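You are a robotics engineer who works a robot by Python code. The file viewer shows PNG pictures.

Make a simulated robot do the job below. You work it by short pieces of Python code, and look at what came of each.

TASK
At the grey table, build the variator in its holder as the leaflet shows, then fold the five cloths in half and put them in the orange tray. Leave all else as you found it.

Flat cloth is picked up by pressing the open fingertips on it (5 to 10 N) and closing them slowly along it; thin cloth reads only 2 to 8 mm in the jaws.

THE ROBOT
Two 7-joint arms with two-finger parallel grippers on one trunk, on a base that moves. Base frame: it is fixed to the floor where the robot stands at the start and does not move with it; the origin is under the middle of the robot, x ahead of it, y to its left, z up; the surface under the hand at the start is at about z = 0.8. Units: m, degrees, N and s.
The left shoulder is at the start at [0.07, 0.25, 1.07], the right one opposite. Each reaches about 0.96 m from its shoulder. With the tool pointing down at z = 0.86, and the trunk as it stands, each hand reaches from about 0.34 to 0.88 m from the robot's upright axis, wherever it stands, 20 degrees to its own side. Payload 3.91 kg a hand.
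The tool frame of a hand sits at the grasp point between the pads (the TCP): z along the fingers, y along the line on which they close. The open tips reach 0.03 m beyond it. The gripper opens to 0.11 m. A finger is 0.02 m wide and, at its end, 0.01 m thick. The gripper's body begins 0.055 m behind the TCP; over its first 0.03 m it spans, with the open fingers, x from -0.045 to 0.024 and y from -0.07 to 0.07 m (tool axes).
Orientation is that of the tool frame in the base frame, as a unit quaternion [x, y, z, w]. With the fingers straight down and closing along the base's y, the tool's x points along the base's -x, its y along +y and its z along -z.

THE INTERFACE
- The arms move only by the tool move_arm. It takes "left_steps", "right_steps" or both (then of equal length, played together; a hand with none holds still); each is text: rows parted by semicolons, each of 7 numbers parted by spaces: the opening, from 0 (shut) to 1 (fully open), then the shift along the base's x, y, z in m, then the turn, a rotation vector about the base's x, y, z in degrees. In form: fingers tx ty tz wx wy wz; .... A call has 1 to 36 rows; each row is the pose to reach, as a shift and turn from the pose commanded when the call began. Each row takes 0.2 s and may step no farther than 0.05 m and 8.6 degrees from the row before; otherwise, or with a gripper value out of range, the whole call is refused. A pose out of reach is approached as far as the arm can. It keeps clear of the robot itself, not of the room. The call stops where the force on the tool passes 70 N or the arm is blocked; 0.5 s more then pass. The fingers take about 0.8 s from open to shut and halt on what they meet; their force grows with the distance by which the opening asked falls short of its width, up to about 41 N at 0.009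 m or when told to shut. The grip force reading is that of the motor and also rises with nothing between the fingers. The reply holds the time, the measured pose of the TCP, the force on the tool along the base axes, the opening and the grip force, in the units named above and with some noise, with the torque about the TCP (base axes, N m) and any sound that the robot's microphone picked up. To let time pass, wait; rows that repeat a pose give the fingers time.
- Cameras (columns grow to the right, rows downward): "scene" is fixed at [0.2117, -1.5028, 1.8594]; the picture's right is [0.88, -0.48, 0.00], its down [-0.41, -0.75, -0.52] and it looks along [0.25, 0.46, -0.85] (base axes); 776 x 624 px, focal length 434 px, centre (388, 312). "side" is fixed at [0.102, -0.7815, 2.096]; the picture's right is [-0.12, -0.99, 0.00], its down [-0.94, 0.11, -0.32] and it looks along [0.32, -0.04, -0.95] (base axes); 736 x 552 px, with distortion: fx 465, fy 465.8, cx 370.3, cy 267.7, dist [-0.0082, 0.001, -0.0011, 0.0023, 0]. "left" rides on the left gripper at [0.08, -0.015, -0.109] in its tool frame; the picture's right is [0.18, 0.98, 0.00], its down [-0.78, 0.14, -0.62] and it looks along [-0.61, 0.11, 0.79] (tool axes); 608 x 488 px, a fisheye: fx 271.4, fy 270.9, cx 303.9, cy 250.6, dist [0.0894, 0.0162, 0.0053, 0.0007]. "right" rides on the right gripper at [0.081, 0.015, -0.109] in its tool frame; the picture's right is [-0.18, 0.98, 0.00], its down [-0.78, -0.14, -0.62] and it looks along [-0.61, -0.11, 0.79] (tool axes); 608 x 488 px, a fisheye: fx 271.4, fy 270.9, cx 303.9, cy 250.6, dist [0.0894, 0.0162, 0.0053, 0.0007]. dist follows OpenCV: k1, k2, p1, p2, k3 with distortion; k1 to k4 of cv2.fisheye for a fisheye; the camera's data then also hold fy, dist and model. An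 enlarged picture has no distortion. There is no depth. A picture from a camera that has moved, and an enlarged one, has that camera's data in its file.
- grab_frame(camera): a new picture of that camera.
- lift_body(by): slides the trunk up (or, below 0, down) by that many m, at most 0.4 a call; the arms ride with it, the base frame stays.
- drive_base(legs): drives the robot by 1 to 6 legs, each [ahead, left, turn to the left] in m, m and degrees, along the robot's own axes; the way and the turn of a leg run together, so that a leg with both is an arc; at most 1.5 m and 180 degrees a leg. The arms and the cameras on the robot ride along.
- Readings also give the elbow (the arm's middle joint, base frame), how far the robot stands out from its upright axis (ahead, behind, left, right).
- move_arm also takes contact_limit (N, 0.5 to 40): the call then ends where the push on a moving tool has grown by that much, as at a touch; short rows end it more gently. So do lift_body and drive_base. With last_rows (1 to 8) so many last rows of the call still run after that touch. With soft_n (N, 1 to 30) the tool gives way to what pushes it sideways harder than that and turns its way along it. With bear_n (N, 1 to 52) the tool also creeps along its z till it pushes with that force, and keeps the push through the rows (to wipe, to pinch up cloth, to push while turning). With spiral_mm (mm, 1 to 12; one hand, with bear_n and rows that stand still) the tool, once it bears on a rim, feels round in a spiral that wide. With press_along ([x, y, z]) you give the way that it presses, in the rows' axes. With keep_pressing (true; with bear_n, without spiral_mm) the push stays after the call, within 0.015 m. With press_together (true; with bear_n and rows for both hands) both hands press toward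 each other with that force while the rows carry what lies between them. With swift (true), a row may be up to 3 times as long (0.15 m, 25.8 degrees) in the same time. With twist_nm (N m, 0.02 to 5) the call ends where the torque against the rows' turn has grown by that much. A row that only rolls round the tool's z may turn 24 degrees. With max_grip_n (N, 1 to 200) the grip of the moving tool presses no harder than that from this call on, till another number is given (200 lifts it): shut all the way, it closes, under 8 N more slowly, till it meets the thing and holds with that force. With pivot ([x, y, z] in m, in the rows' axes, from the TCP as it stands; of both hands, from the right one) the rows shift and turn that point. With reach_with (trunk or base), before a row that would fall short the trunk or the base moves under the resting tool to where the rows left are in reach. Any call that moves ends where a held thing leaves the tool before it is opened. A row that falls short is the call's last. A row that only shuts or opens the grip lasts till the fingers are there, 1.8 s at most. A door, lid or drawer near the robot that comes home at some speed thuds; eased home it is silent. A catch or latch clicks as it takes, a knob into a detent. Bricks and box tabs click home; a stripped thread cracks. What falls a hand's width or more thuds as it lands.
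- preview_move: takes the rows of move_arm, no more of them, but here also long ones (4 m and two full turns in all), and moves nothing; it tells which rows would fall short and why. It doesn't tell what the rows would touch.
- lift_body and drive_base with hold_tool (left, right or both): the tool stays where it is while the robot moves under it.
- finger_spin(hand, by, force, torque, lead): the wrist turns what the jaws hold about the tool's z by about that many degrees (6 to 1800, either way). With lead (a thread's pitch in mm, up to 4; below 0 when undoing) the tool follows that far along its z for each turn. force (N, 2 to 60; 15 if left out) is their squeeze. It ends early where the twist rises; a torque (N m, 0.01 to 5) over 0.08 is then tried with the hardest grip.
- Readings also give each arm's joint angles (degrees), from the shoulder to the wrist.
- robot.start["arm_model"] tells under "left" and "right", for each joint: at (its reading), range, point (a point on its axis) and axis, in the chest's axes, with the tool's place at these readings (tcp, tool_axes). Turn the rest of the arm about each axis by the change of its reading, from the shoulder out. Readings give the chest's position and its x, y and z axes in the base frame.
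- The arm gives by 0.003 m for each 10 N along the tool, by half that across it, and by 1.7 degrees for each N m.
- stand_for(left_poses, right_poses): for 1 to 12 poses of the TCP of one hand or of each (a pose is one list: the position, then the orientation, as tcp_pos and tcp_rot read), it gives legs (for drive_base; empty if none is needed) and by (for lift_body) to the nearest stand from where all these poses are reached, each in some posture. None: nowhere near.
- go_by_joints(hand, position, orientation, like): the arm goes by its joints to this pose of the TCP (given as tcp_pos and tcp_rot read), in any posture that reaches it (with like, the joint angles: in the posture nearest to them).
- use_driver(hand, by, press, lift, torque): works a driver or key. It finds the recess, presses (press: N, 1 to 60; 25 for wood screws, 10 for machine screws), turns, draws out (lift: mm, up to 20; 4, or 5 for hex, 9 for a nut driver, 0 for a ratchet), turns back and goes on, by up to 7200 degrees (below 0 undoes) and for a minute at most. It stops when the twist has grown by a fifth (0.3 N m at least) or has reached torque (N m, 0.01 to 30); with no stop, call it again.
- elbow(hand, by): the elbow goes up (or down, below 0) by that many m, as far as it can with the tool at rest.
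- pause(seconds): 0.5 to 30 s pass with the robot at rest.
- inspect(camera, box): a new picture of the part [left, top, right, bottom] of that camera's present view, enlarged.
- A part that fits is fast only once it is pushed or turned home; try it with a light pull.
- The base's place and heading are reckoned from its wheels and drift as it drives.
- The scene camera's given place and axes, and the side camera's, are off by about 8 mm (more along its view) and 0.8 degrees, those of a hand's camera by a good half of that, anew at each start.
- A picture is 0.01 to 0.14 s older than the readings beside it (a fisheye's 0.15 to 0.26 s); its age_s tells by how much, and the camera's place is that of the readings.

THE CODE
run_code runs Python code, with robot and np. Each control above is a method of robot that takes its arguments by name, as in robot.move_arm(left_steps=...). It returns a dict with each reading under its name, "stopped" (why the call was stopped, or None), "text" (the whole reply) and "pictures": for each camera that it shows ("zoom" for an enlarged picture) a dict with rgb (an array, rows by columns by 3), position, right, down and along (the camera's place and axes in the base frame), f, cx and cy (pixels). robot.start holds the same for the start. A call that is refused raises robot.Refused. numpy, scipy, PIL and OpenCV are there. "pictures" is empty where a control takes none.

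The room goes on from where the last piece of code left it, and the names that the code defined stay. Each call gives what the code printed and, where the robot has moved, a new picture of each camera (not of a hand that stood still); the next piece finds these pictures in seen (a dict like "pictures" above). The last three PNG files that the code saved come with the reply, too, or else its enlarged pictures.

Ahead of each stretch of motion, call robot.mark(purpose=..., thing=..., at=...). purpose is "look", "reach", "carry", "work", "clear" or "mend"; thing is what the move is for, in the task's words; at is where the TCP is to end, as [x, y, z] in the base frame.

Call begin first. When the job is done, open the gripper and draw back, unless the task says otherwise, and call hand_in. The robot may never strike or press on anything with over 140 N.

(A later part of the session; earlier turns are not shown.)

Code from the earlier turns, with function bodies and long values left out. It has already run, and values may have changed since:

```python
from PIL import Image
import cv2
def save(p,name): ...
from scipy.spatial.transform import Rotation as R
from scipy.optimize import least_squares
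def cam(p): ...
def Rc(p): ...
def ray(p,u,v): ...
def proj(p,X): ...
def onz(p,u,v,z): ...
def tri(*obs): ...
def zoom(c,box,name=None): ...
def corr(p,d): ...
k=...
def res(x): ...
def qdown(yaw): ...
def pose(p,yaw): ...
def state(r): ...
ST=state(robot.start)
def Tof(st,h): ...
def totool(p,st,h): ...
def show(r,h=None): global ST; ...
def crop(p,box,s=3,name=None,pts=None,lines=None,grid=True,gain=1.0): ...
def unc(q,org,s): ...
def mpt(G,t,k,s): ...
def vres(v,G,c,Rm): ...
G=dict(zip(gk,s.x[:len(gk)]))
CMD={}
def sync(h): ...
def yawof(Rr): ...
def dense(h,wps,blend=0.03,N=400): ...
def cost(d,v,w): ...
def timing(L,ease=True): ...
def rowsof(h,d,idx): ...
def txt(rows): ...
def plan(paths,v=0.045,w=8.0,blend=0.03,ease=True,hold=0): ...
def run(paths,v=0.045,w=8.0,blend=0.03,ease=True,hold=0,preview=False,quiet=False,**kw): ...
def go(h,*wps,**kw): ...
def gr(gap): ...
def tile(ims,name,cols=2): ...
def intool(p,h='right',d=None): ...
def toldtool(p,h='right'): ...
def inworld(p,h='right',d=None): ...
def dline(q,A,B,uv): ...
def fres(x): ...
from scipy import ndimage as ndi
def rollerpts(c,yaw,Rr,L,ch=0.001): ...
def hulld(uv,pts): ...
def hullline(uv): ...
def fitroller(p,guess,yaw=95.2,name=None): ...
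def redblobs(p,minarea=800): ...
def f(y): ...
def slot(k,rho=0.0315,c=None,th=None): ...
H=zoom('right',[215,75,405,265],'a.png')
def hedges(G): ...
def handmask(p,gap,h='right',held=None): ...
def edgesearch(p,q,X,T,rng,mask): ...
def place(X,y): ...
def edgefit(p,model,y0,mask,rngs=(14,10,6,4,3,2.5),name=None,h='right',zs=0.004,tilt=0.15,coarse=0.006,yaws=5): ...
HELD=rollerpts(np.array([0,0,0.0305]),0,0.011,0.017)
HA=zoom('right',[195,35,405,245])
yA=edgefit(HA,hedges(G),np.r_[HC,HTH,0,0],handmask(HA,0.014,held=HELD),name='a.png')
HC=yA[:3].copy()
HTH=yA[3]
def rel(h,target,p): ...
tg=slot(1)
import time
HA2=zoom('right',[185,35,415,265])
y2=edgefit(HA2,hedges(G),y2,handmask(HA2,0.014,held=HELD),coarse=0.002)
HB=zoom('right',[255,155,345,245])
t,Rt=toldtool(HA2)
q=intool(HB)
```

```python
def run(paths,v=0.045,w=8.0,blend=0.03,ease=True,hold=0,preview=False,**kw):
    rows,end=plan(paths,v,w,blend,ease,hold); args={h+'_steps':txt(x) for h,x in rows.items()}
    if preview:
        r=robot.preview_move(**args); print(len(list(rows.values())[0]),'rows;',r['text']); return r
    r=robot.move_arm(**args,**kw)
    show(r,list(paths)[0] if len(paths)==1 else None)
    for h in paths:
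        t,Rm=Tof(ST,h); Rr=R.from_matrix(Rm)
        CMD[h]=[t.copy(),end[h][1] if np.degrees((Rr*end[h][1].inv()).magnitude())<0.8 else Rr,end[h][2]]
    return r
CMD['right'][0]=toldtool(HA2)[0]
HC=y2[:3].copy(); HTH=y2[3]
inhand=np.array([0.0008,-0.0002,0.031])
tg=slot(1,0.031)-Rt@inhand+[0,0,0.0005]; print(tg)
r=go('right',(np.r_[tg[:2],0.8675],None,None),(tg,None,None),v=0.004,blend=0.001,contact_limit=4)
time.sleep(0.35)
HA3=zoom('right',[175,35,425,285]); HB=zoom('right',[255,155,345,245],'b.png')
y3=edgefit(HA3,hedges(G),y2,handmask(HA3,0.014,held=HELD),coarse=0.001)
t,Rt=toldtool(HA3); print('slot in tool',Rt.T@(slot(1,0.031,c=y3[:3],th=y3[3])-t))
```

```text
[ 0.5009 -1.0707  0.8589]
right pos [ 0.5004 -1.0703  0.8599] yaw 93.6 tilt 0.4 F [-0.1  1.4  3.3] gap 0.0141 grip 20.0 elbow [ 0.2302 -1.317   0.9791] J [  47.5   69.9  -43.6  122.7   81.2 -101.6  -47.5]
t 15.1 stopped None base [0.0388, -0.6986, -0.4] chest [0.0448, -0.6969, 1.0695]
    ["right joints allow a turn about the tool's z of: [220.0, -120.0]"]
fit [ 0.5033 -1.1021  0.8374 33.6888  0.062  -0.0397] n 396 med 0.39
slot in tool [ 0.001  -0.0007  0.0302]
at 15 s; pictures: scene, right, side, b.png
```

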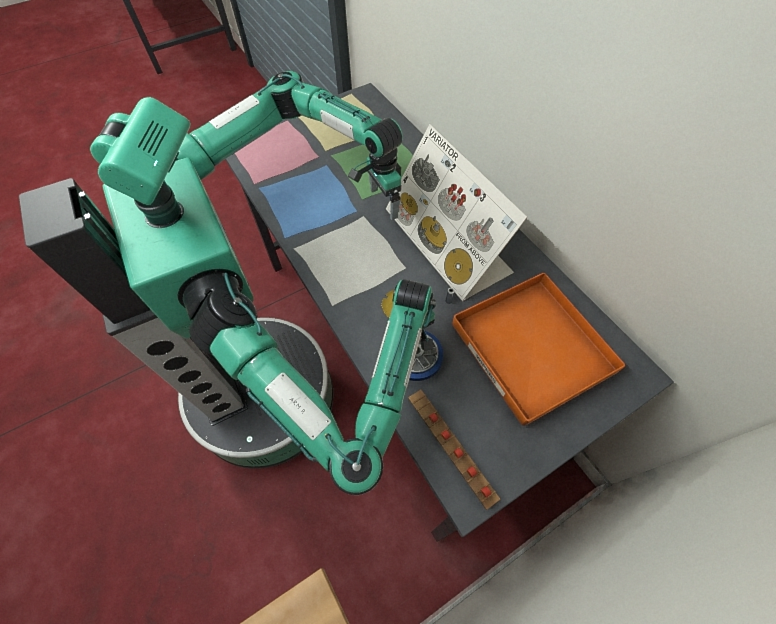

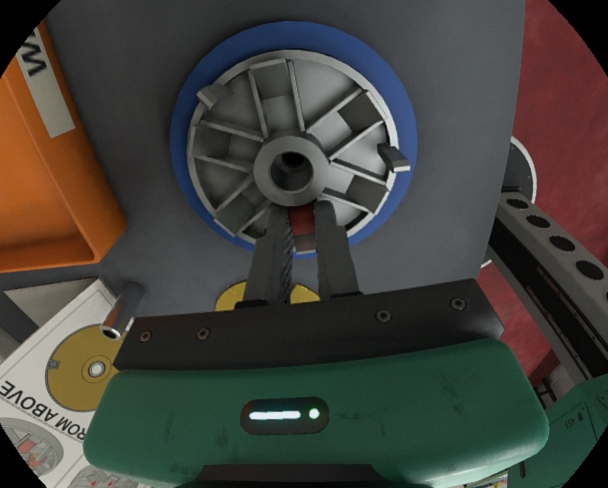

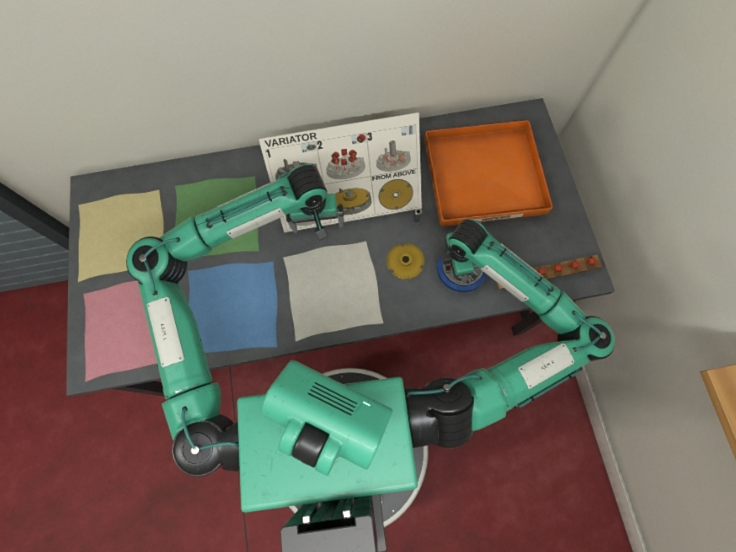

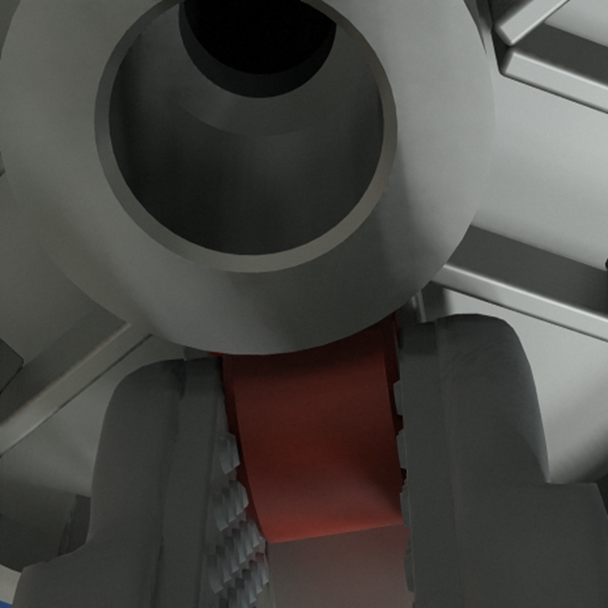

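```python
HBs=HB; HC=y3[:3].copy(); HTH=y3[3]
def release(h,gap):
    r=robot.move_arm(**{h+'_steps':'%.4f 0 0 0 0 0 0'%gr(gap)}); show(r,h); CMD[h][2]=gr(gap); return r
def rollerpos(i): return np.array([0.4497,-1.2215,0.8175])+i*np.array([0.00453,-0.0498,0])
def toroller(i,xin):
    c=rollerpos(i); tg=c-qdown(95.2).apply([xin,0,0.031]); p=CMD['right'][0]
    robot.mark(purpose='reach',thing='roller %d'%(i+1),at=list(tg))
    return go('right',([p[0],p[1],0.915],None,None),([tg[0],tg[1],0.905],95.2,gr(0.03)),(tg,None,None),v=0.04,blend=[0.02,0.025],hold=1)
robot.mark(purpose='clear',thing='first roller',at=list(CMD['right'][0]+[0,0,0.05]))
r=release('right',0.019)
HBo=zoom('right',[255,155,345,245],'b.png')
r=toroller(1,0.001)
H=zoom('right',[250,160,360,270],'a.png'); t,Rt=toldtool(H)
x=fitroller(H,rollerpos(1)); print('in tool',Rt.T@(x[:3]-t))
```

```text
right pos [ 0.5006 -1.0705  0.8599] yaw 93.6 tilt 0.3 F [0.8 0.8 3.8] gap 0.0188 grip 0.1 elbow [ 0.2302 -1.317   0.9791] J [  47.5   69.9  -43.6  122.6   81.3 -101.6  -47.6]
t 15.7 stopped None base [0.0388, -0.6986, -0.4] chest [0.0448, -0.6967, 1.0695]
    ["right joints allow a turn about the tool's z of: [220.0, -120.0]"]
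right pos [ 0.454  -1.2706  0.8472] yaw 94.9 tilt 0.0 F [ 0.   0.  -0.1] gap 0.03 grip 0.2 elbow [ 0.095 -1.344  1.111] J [ 37.5  98.  -47.4 110.9  92.4 -78.6 -79.9]
t 18.0 stopped None base [0.0388, -0.6986, -0.4] chest [0.0446, -0.6973, 1.0697]
    ["right joints allow a turn about the tool's z of: [250.0, -90.0]"]
roller [ 0.4536 -1.2708  0.816  94.8431] rms 1.02
in tool [0.     0.0003 0.0311]
at 18 s; pictures: scene, right, side, b.png, a.png
```

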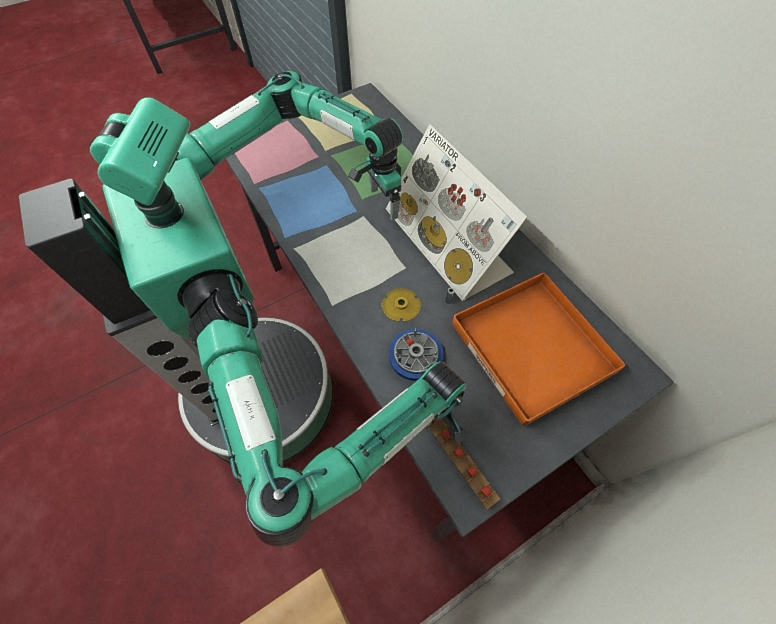

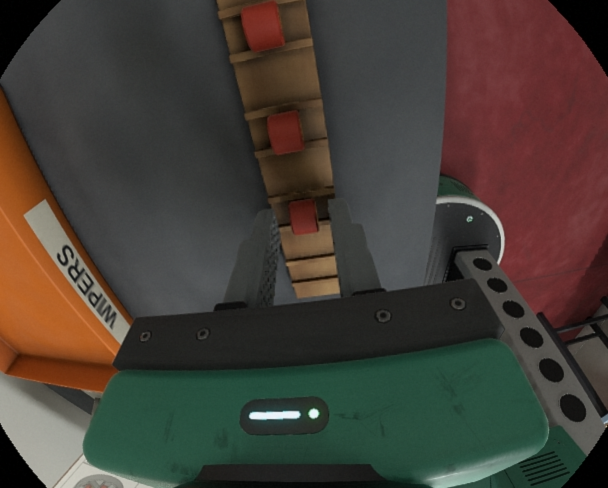

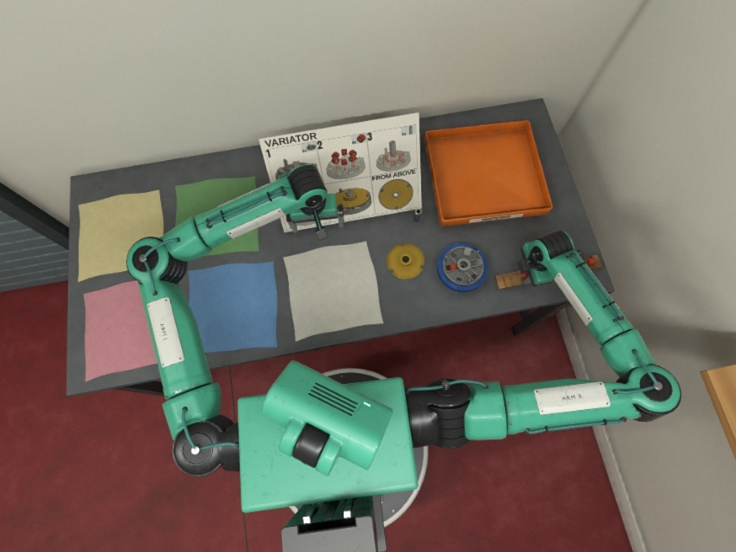

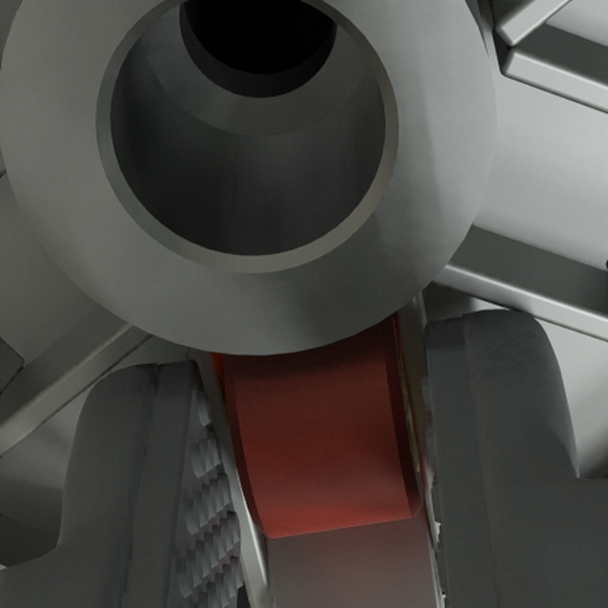

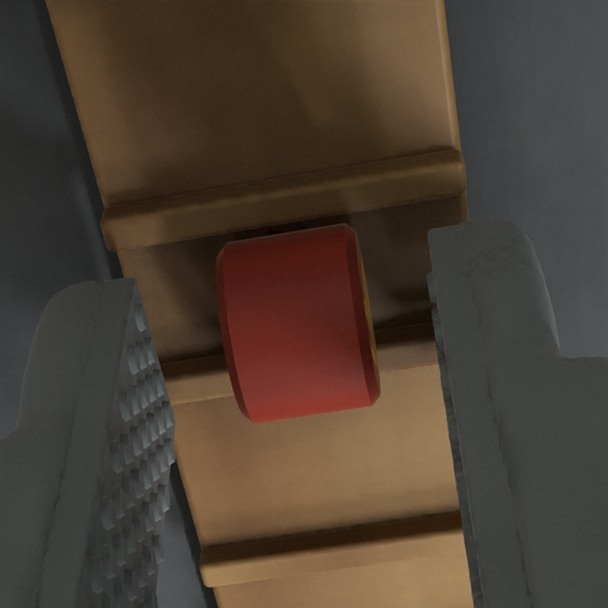

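```python
def grabroller(i,xtool,want):
    Rt=CMD['right'][1].as_matrix(); d=Rt@(np.array(xtool)-np.array(want)); d[2]=np.clip(d[2],-0.0025,0.0025); print('shift',d)
    p=CMD['right'][0]+d
    robot.mark(purpose='reach',thing='roller %d'%(i+1),at=list(p))
    return go('right',(p,None,gr(0.024)),(p,None,0.0),ease=False,hold=1,max_grip_n=20)
def yawfor(k): return HTH+60*(k%3)
def toslot(i,k,inh):
    yaw=yawfor(k); tg=slot(k,0.031)-qdown(yaw).apply(inh); p=CMD['right'][0]
    robot.mark(purpose='carry',thing='roller %d'%(i+1),at=list(tg))
    return go('right',([p[0],p[1],0.912],None,None),([tg[0],tg[1],0.918],yaw,None),([tg[0],tg[1],0.877],None,None),v=0.04,blend=[0.035,0.018],hold=1)
def inhandfit(p,name=None):
    """roller centre in the tool from its two straight outline edges"""
    q=intool(p); X=[];T=[]
    c0=np.array([0.0005,0,0.0318]); v=c0-q['position']; v[1]=0; v/=np.linalg.norm(v); n=np.array([v[2],0,-v[0]])
    im=cv2.GaussianBlur(np.asarray(p['rgb']).astype(np.float32),(0,0),1.0); red=(im[...,0]-im[...,1])/(im[...,0]+im[...,1]+6)
    s_=np.arange(-0.016,0.016,0.00002); e=[]
    for y in(-0.003,0,0.003):
        uv=proj(q,c0+[0,y,0]+s_[:,None]*n).astype(np.float32); pr=cv2.remap(red,uv[:,0][None],uv[:,1][None],cv2.INTER_LINEAR)[0]
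        lab,_=ndi.label(pr>0.17); m=np.where(lab==lab[len(s_)//2])[0]; e.append((s_[m[0]],s_[m[-1]]))
    e=np.median(e,axis=0); return e,n,c0
def lookslot(k,inh,hub0=None):
    HA=zoom('right',[165,25,435,295] if k<3 else [150,90,455,395])
    y=edgefit(HA,hedges(G),np.r_[HC,HTH,0,0],handmask(HA,0.014,held=HELD),name='a.png',coarse=0.004)
    HB=zoom('right',[255,155,345,245]); t,Rt=toldtool(HA)
    sl=Rt.T@(slot(k,0.031,c=y[:3],th=y[3])-t); print('slot in tool',sl,'yaw off',y[3]+60*(k%3)-yawof(R.from_matrix(Rt)))
    crop(HB,[100,150,520,600],2,'b.png',gain=1.6,lines=[hullline(proj(intool(HB),rollerpts(np.array(inh),0,0.01,0.0151,0.0011)))])
    print('outline',inhandfit(HB)[0])
    return y,HA,HB
print('outline roller 1',inhandfit(HBs))
inh=[0.001,0,0.032]
r=grabroller(1,[0,0.0003,0.0311],inh)
r=toslot(1,0,inh)
y,HA,HB=lookslot(0,inh)
```

```text
outline roller 1 (array([-0.0108,  0.0067]), array([0.8624, 0.    , 0.5062]), array([0.0005, 0.    , 0.0318]))
shift [-0.0004  0.001   0.0009]
right pos [ 0.4539 -1.2698  0.8485] yaw 94.9 tilt 0.1 F [ 0.  -0.1  0. ] gap 0.0146 grip 18.8 elbow [ 0.095 -1.344  1.111] J [ 37.5  98.  -47.2 111.   92.6 -78.9 -79.9]
t 18.9 stopped None base [0.0388, -0.6986, -0.4] chest [0.0448, -0.6974, 1.0697]
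    ["right joints allow a turn about the tool's z of: [250.0, -90.0]"]
right pos [ 0.5301 -1.0842  0.8767] yaw 33.9 tilt 0.3 F [ 0.2 -0.2  0.2] gap 0.0141 grip 17.2 elbow [ 0.2461 -1.315   0.9939] J [  56.1   69.3  -49.9  116.9   83.2 -101.8    8.8]
t 21.7 stopped None base [0.0388, -0.6986, -0.4] chest [0.0453, -0.697, 1.0698]
    ["right joints allow a turn about the tool's z of: [160.0, -180.0]"]
fit [ 0.5041 -1.1019  0.8308 33.7271  0.2804 -0.4348] n 422 med 0.24
slot in tool [ 0.0011 -0.0003  0.0534] yaw off -0.14850776804408383
outline [-0.0091  0.011 ]
at 22 s; pictures: scene, right, side, a.png, b.png
```

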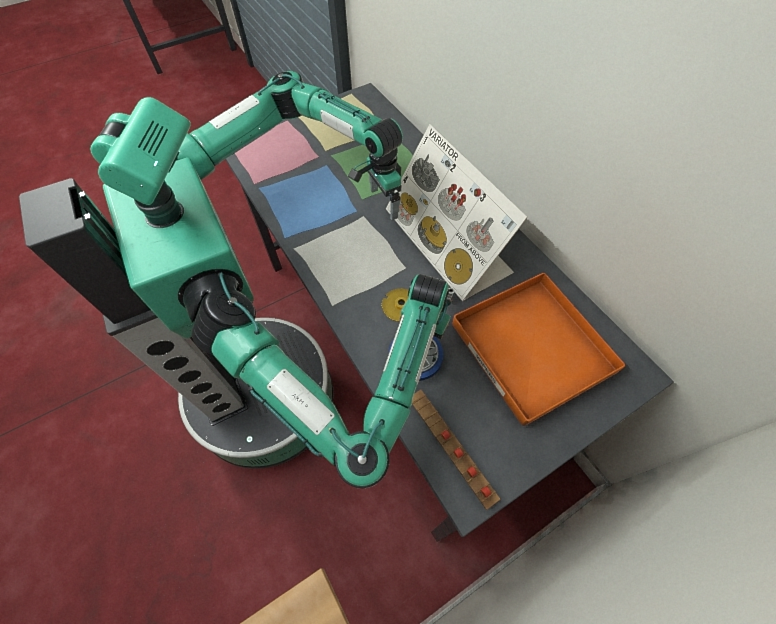

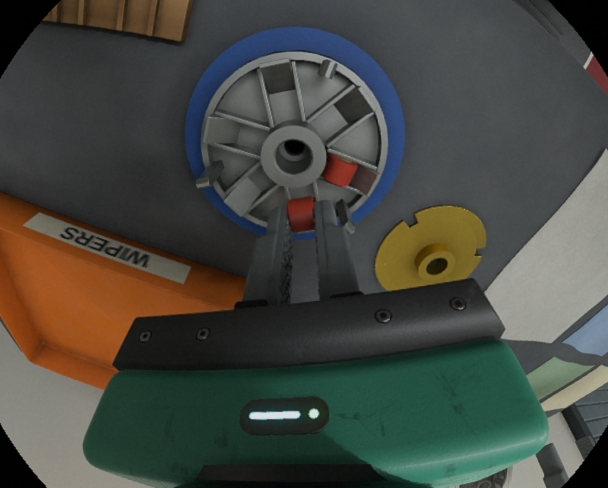

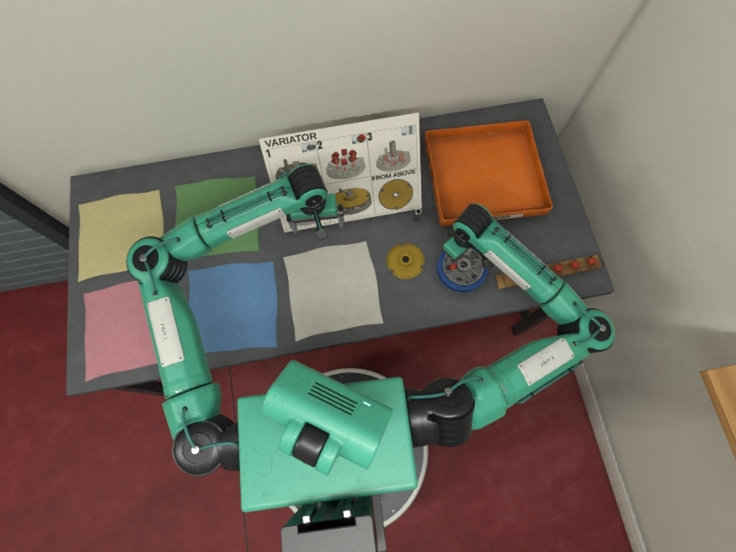

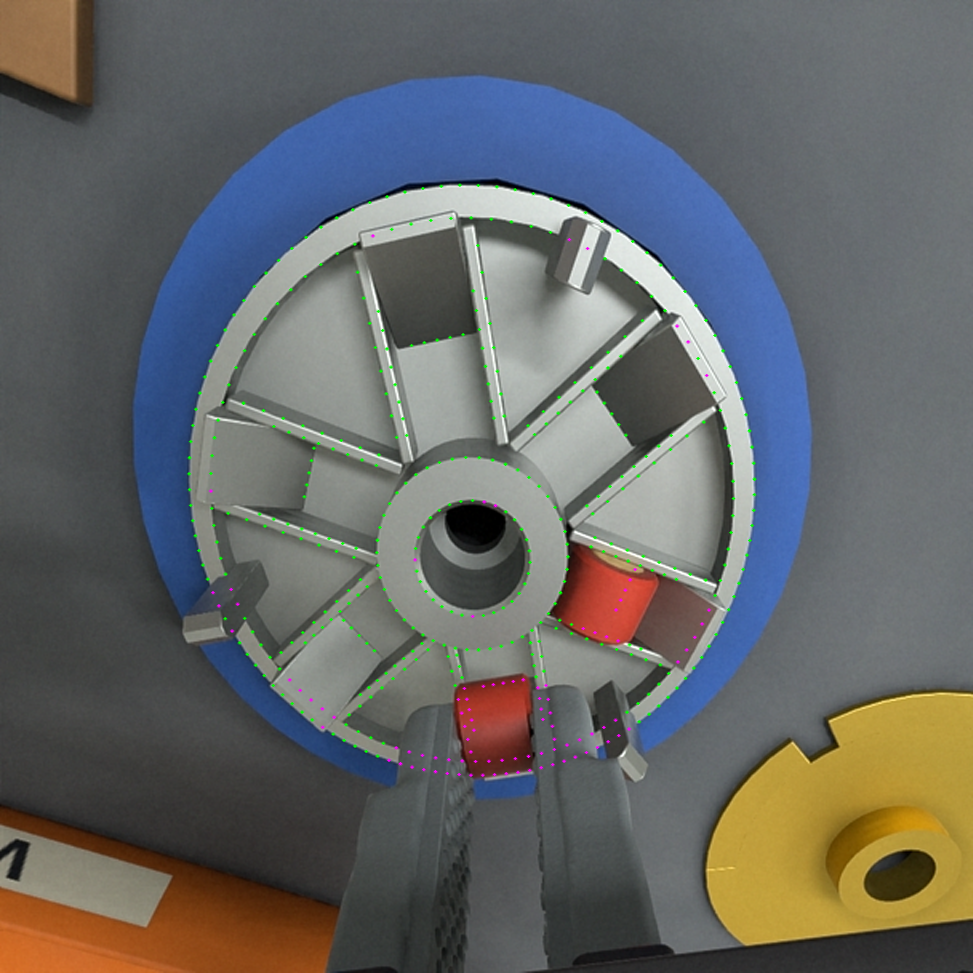

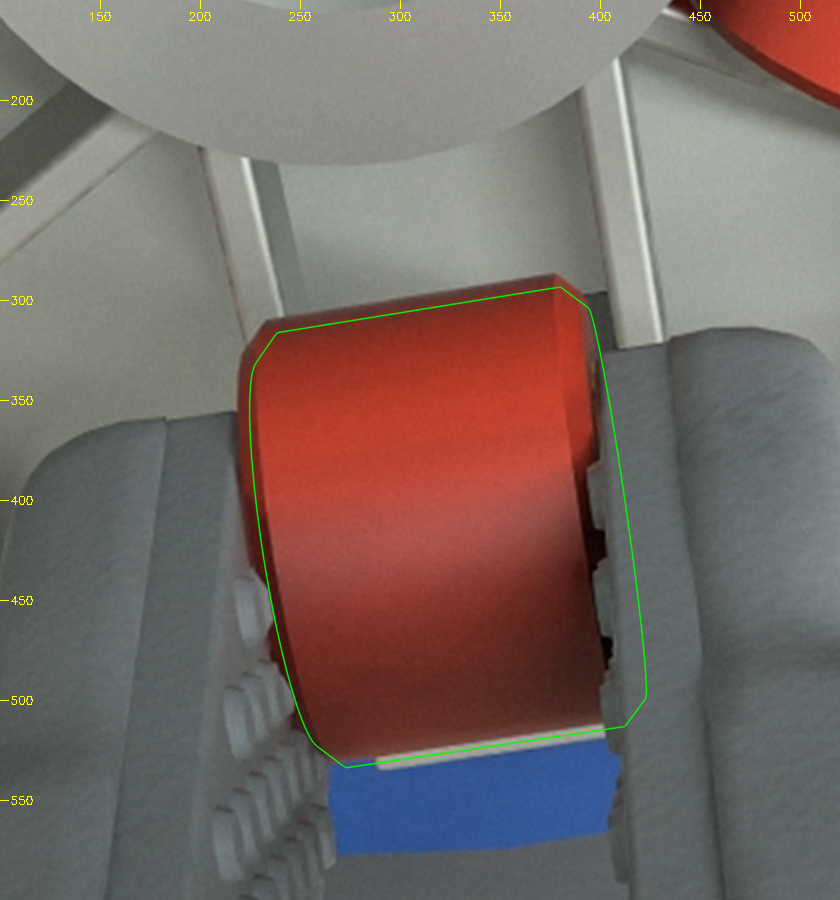

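```python
HZ=0.8372
def lower(k,y,inh):
    global HC,HTH
    HC=np.r_[y[:2],HZ]; HTH=y[3]
    Rt=toldtool(HA)[1]; tg=slot(k,0.031)-Rt@np.array(inh)+[0,0,0.0002]; p=CMD['right'][0]; print('target',tg,'shift',tg-p)
    r=go('right',(np.r_[tg[:2],p[2]-0.004],None,None),(tg,None,None),v=0.005,blend=0.001,contact_limit=3)
    H3=zoom('right',[175,35,425,285] if k<3 else [150,90,455,395]); zoom('right',[245,145,365,265],'b.png')
    y3=edgefit(H3,hedges(G),np.r_[HC,HTH,0,0],handmask(H3,0.014,held=HELD),coarse=0.001)
    t,Rt=toldtool(H3); print('slot in tool',Rt.T@(slot(k,0.031,c=y3[:3],th=y3[3])-t))
    return r
r=lower(0,y,[0.0013,-0.0004,0.032])
```

```text
target [ 0.5307 -1.0838  0.8619] shift [ 0.0006  0.0004 -0.0148]
right pos [ 0.5305 -1.0833  0.862 ] yaw 33.9 tilt 0.3 F [0.2 0.  0. ] gap 0.0141 grip 16.7 elbow [ 0.2451 -1.3138  0.99  ] J [  54.6   69.2  -50.5  116.8   81.9 -100.2    8.6]
t 23.0 stopped None base [0.0388, -0.6986, -0.4] chest [0.0454, -0.6969, 1.0697]
    ["right joints allow a turn about the tool's z of: [160.0, -180.0]"]
fit [ 0.5042 -1.1014  0.8348 33.6407  0.2008 -0.1257] n 402 med 0.33
slot in tool [ 0.0016 -0.0006  0.0347]
at 23 s; pictures: scene, right, side, b.png
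```

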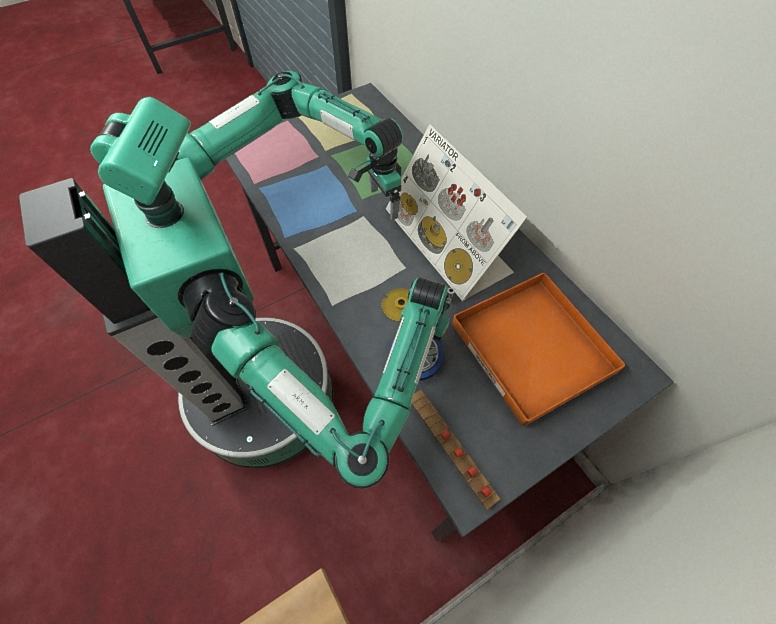

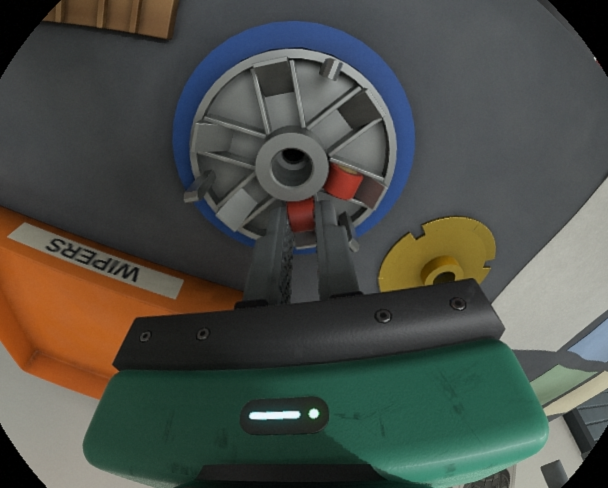

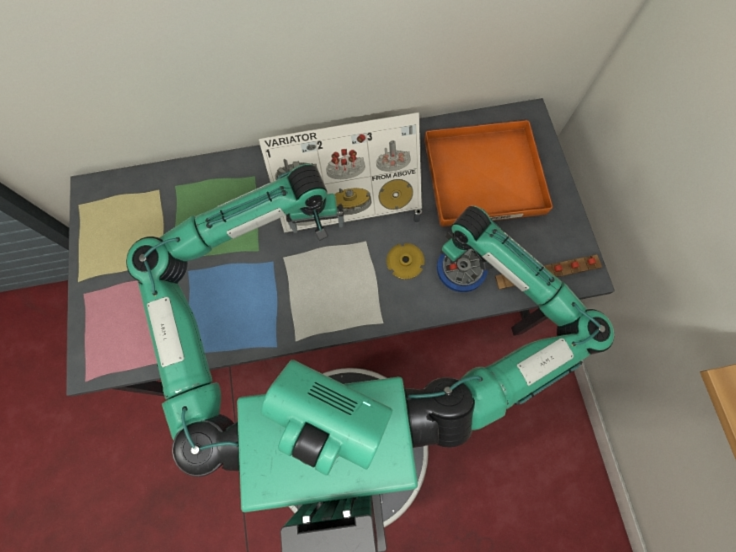

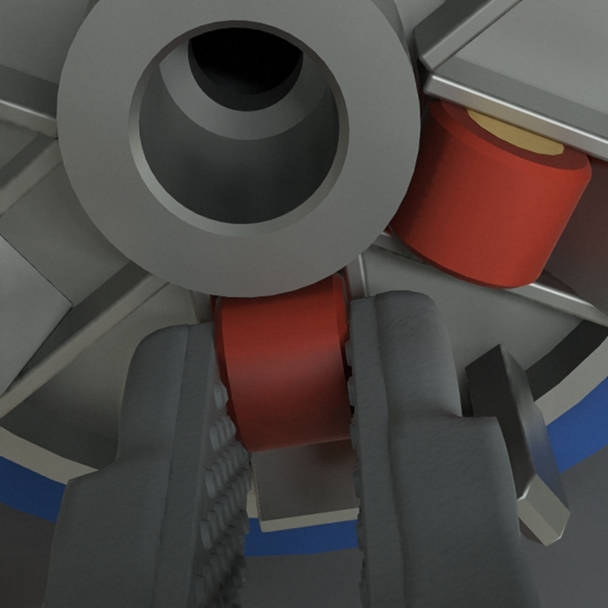

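```python
def toroller(i,xin):
    c=rollerpos(i); tg=c-qdown(95.2).apply([xin,0,0.0312]); p=CMD['right'][0]
    robot.mark(purpose='reach',thing='roller %d'%(i+1),at=list(tg))
    return go('right',([p[0],p[1],0.89],None,None),([p[0],p[1],0.915],None,None),([tg[0],tg[1],0.905],95.2,gr(0.03)),(tg+[0,0,0.004],None,None),(tg,None,None),v=0.04,blend=[0,0.02,0.025,0],hold=2)
def letgo(i):
    robot.mark(purpose='clear',thing='roller %d'%(i+1),at=list(CMD['right'][0]+[0,0,0.05]))
    r=release('right',0.0188)
    H3=zoom('right',[175,35,425,285] if k<3 else [150,90,455,395])
    y3=edgefit(H3,hedges(G),np.r_[HC,HTH,0,0],handmask(H3,0.019,held=HELD),coarse=0.001)
    return y3
def lookroller(i):
    H=zoom('right',[250,160,360,270],'a.png'); t,Rt=toldtool(H)
    x=fitroller(H,rollerpos(i)-[0,0,0.001]); xt=Rt.T@(x[:3]-t); print('in tool',xt); return xt
k=0
y3=letgo(1)
r=toroller(2,0.001)
xt=lookroller(2)
zoom('scene',[385,320,450,385],'b.png');
```

```text
right pos [ 0.5306 -1.0842  0.8618] yaw 33.6 tilt 0.2 F [-0.1  0.2  0.2] gap 0.0192 grip 0.1 elbow [ 0.2451 -1.3138  0.99  ] J [  54.7   69.1  -50.5  116.7   81.9 -100.5    8.8]
t 23.6 stopped None base [0.0388, -0.6986, -0.4] chest [0.0453, -0.6969, 1.0697]
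    ["right joints allow a turn about the tool's z of: [160.0, -180.0]"]
fit [ 0.5037 -1.1023  0.8371 33.8684  0.4692 -0.257 ] n 395 med 0.33
right pos [ 0.4592 -1.3211  0.8487] yaw 95.1 tilt 0.3 F [0.2 0.  0.1] gap 0.0291 grip 0.0 elbow [ 0.0919 -1.344   1.104 ] J [ 44.9  97.6 -54.1 103.2  93.5 -79.9 -88.3]
t 26.5 stopped None base [0.0388, -0.6986, -0.4] chest [0.0447, -0.6976, 1.0697]
    ["right joints allow a turn about the tool's z of: [260.0, -80.0]"]
roller [ 0.4593 -1.3211  0.817  94.944 ] rms 0.68
in tool [ 0.0002 -0.0001  0.0319]
at 27 s; pictures: scene, right, side, a.png, b.png
```

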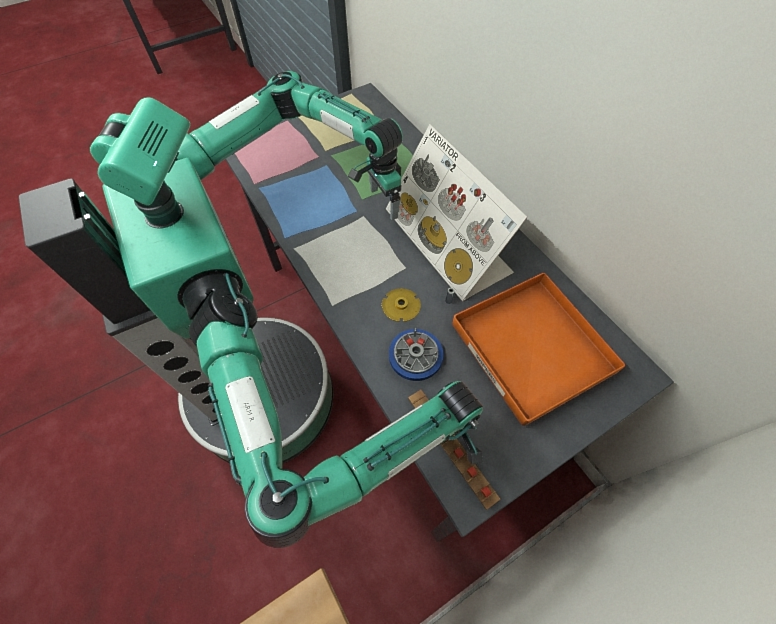

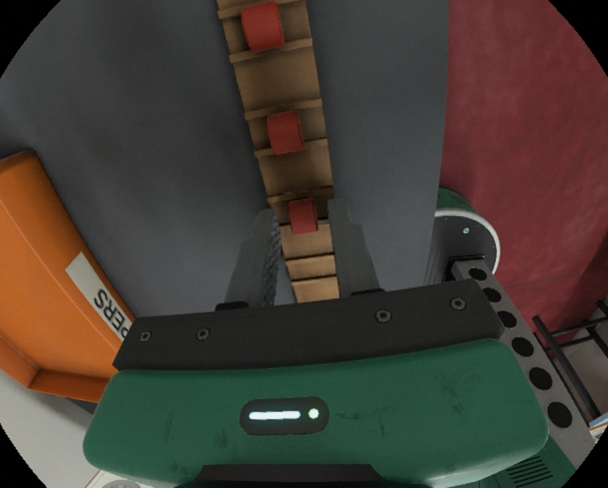

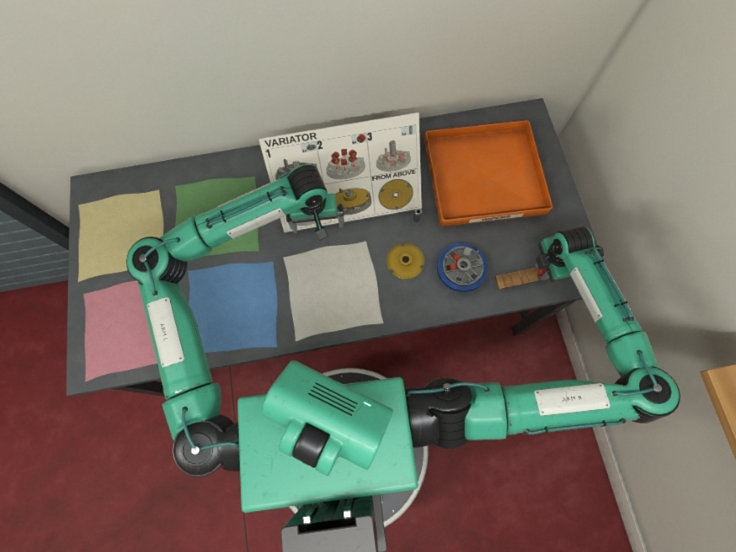

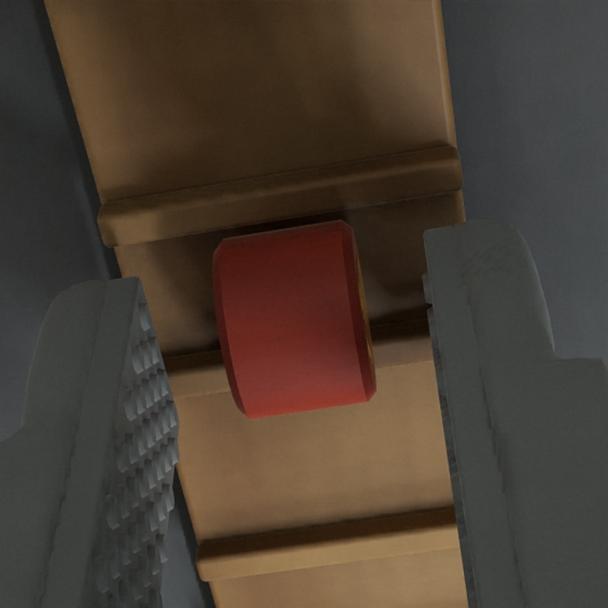

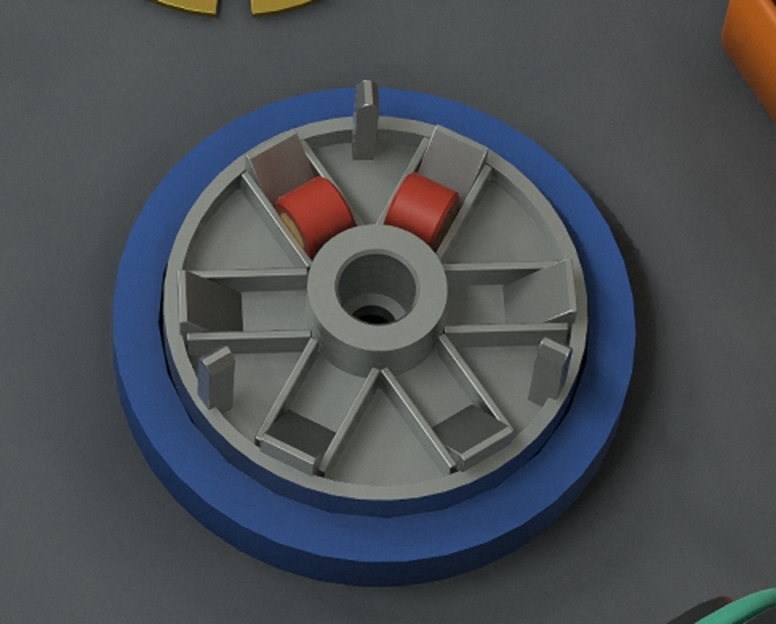

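```python
def toslot(i,k,inh):
    yaw=yawfor(k); tg=slot(k,0.031)-qdown(yaw).apply(inh); p=CMD['right'][0]
    robot.mark(purpose='carry',thing='roller %d'%(i+1),at=list(tg))
    return go('right',([p[0],p[1],0.912],None,None),([tg[0],tg[1],0.918],yaw,None),([tg[0],tg[1],0.877],None,None),v=0.04,blend=[0.035,0.018],hold=2)
k=2; inh=[0.001,0,0.032]
r=grabroller(2,xt,inh)
r=toslot(2,k,inh)
y,HA,HB=lookslot(k,inh)
```

```text
shift [0.     0.0008 0.0001]
right pos [ 0.4587 -1.3199  0.8491] yaw 95.1 tilt 0.1 F [-0.6 -0.8  1.2] gap 0.0141 grip 19.9 elbow [ 0.0919 -1.344   1.104 ] J [ 44.9  97.6 -54.  103.5  93.2 -80.  -87.9]
t 27.9 stopped None base [0.0388, -0.6986, -0.4] chest [0.0446, -0.6976, 1.0696]
    ["right joints allow a turn about the tool's z of: [260.0, -80.0]"]
right pos [ 0.4758 -1.0871  0.8767] yaw 153.5 tilt 0.0 F [ 0.3 -0.1 -0.1] gap 0.0141 grip 20.2 elbow [ 0.2009 -1.332   1.0171] J [  52.8   77.   -48.8  125.7   86.2  -98.3 -108.2]
t 30.6 stopped None base [0.0388, -0.6986, -0.4] chest [0.0453, -0.697, 1.0691]
    ["right joints allow a turn about the tool's z of: [280.0, -60.0]"]
fit [ 0.5035 -1.1025  0.8361 33.6883  0.0067 -0.0157] n 402 med 0.33
slot in tool [0.0002 0.0007 0.048 ] yaw off 0.20616700262212362
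outline [-0.0096  0.0105]
at 31 s; pictures: scene, right, side, a.png, b.png
```

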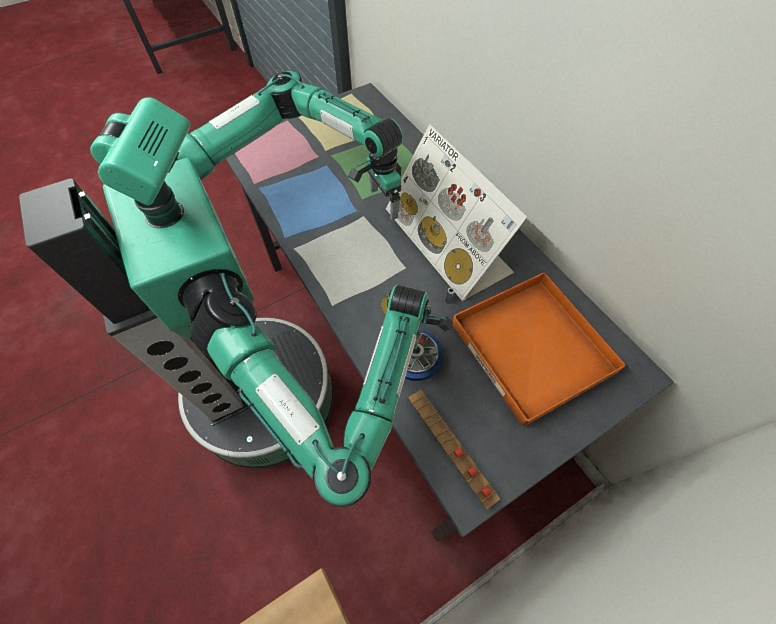

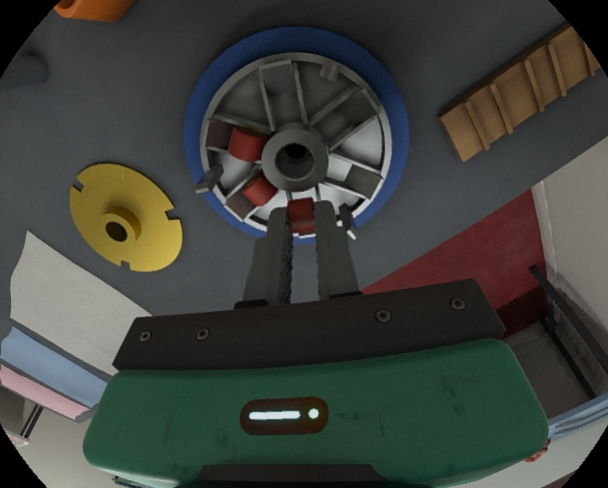

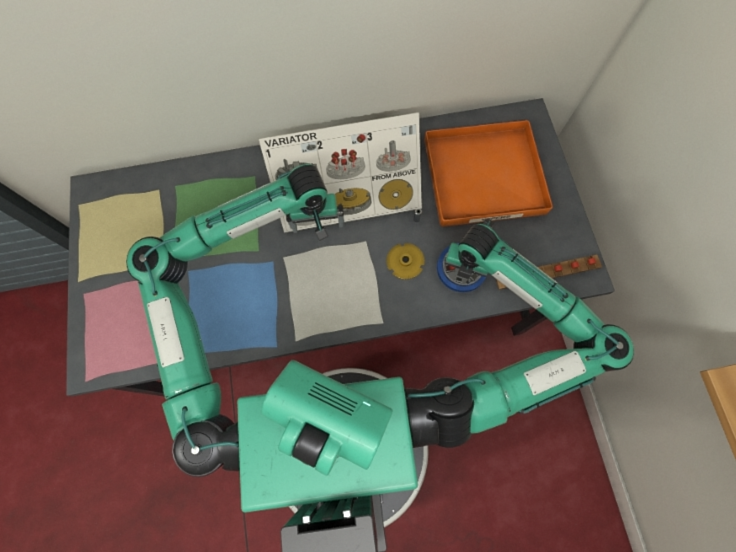

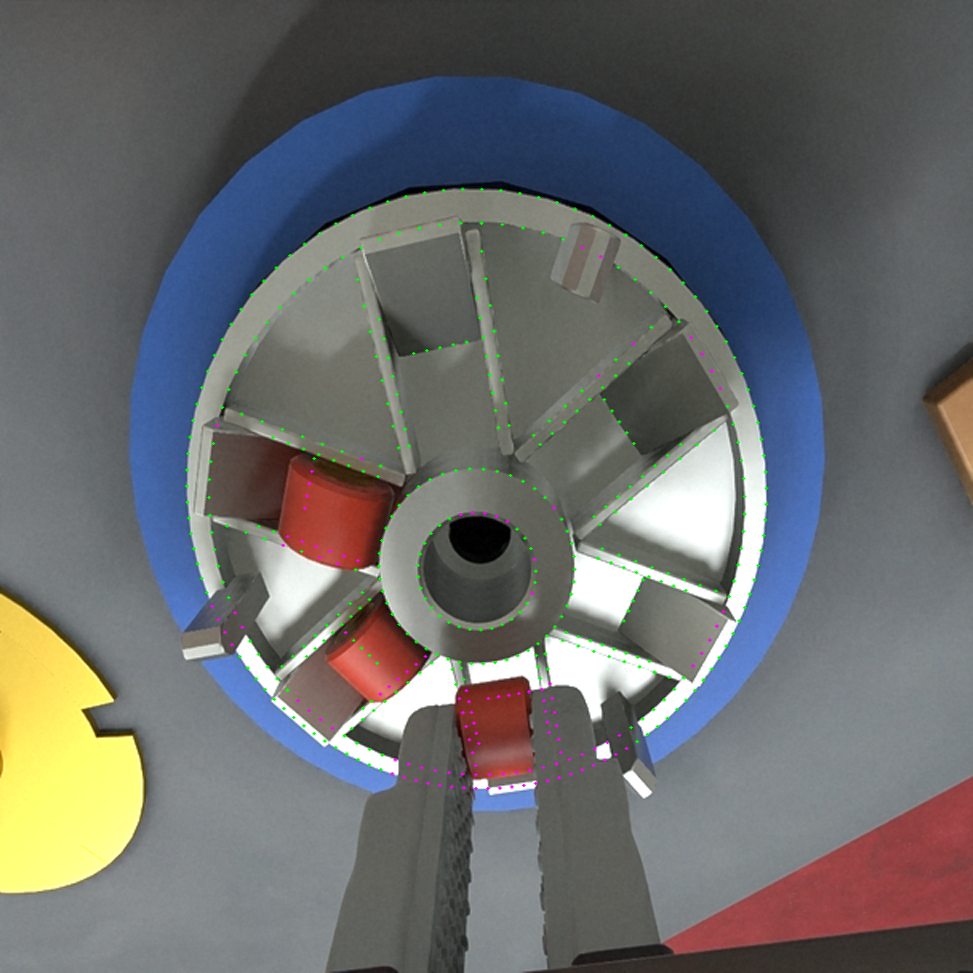

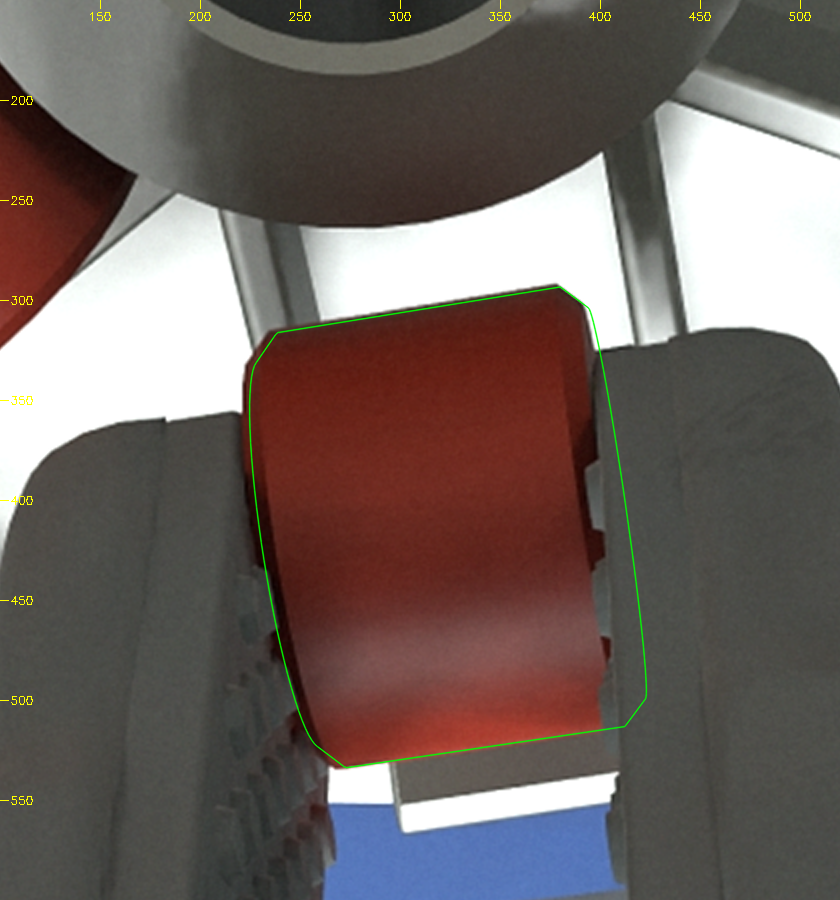

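```python
r=lower(k,y,[0.001,-0.0003,0.032])
```

```text
target [ 0.4747 -1.0885  0.8619] shift [-0.0011 -0.0014 -0.0148]
right pos [ 0.4748 -1.089   0.8686] yaw 153.5 tilt 0.2 F [ 0.8  1.1 -0.8] gap 0.0141 grip 19.8 elbow [ 0.1968 -1.3328  1.017 ] J [  51.7   77.5  -49.2  125.7   85.5  -97.  -108.6]
t 32.0 stopped stopped in row 4 (right hand): the force on the tool changed by as much as was asked; the commanded pose now lies on the row's line, as far along as the tool got base [0.0388, -0.6986, -0.4] chest [0.0453, -0.6969, 1.069]
    ["right joints allow a turn about the tool's z of: [280.0, -60.0]", "stopped in row 4 (right hand): the force on the tool changed by as much as was asked; the commanded pose now lies on the row's line, as far along as the tool got"]
fit [ 0.5033 -1.1028  0.8376 33.7406 -0.0075 -0.0018] n 389 med 0.35
slot in tool [ 0.0003 -0.0008  0.0384]
at 32 s; pictures: scene, right, side, b.png
```

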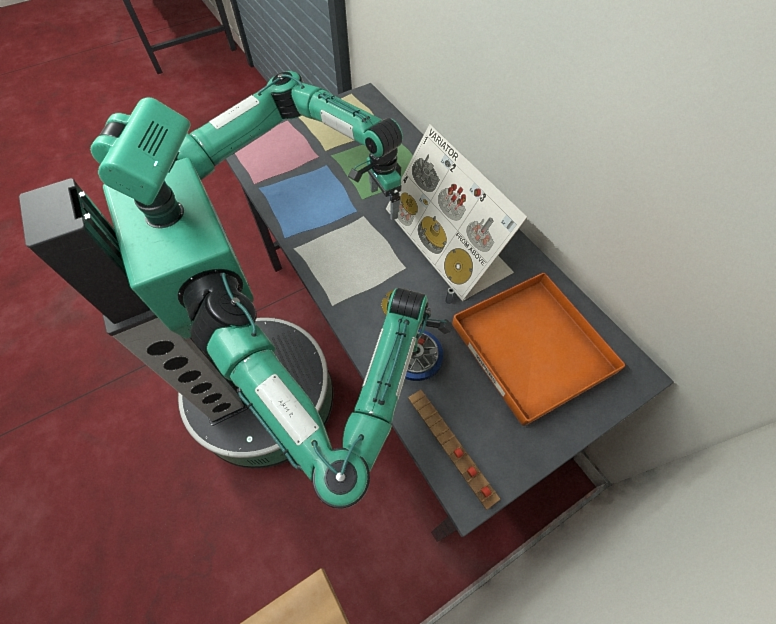

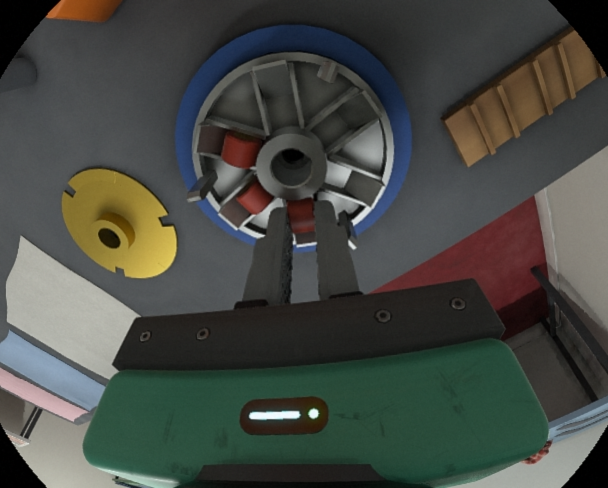

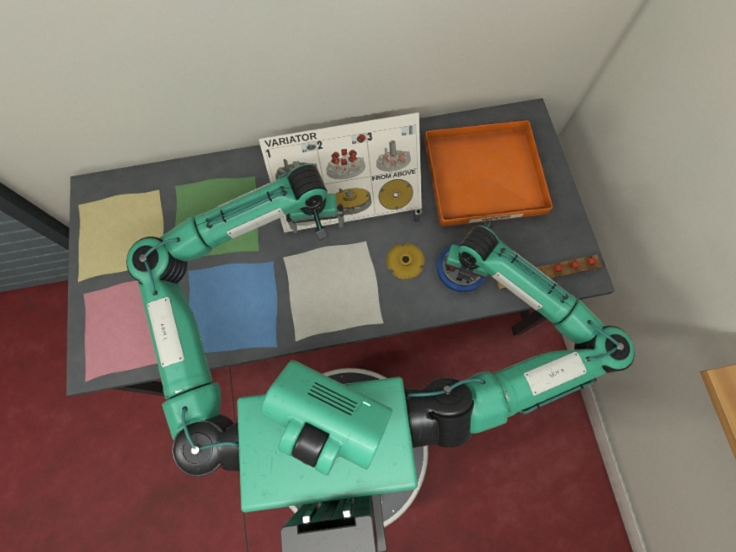

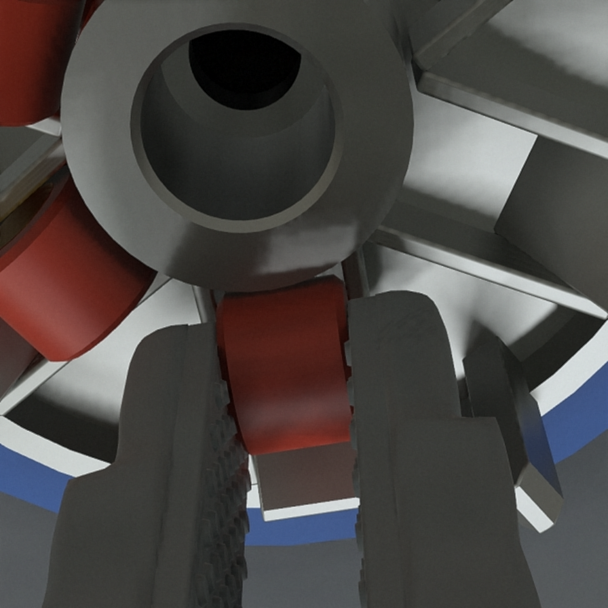

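```python
p=CMD['right'][0]; d=qdown(153.6).apply([-0.0005,-0.0005,0])
r=go('right',(p+d+[0,0,-0.0015],None,None),(p+d+[0,0,-0.0063],None,None),v=0.004,blend=0.0005,contact_limit=5)
zoom('right',[245,145,365,265],'b.png');
```

```text
right pos [ 0.4749 -1.0883  0.8628] yaw 153.5 tilt 0.1 F [ 0.2  0.1 -0.5] gap 0.0141 grip 19.8 elbow [ 0.1971 -1.3329  1.0149] J [  51.2   77.4  -49.5  125.7   84.8  -96.4 -108.4]
t 33.1 stopped None base [0.0388, -0.6986, -0.4] chest [0.0453, -0.6971, 1.0691]
    ["right joints allow a turn about the tool's z of: [280.0, -60.0]"]
at 33 s; pictures: scene, right, side, b.png
```

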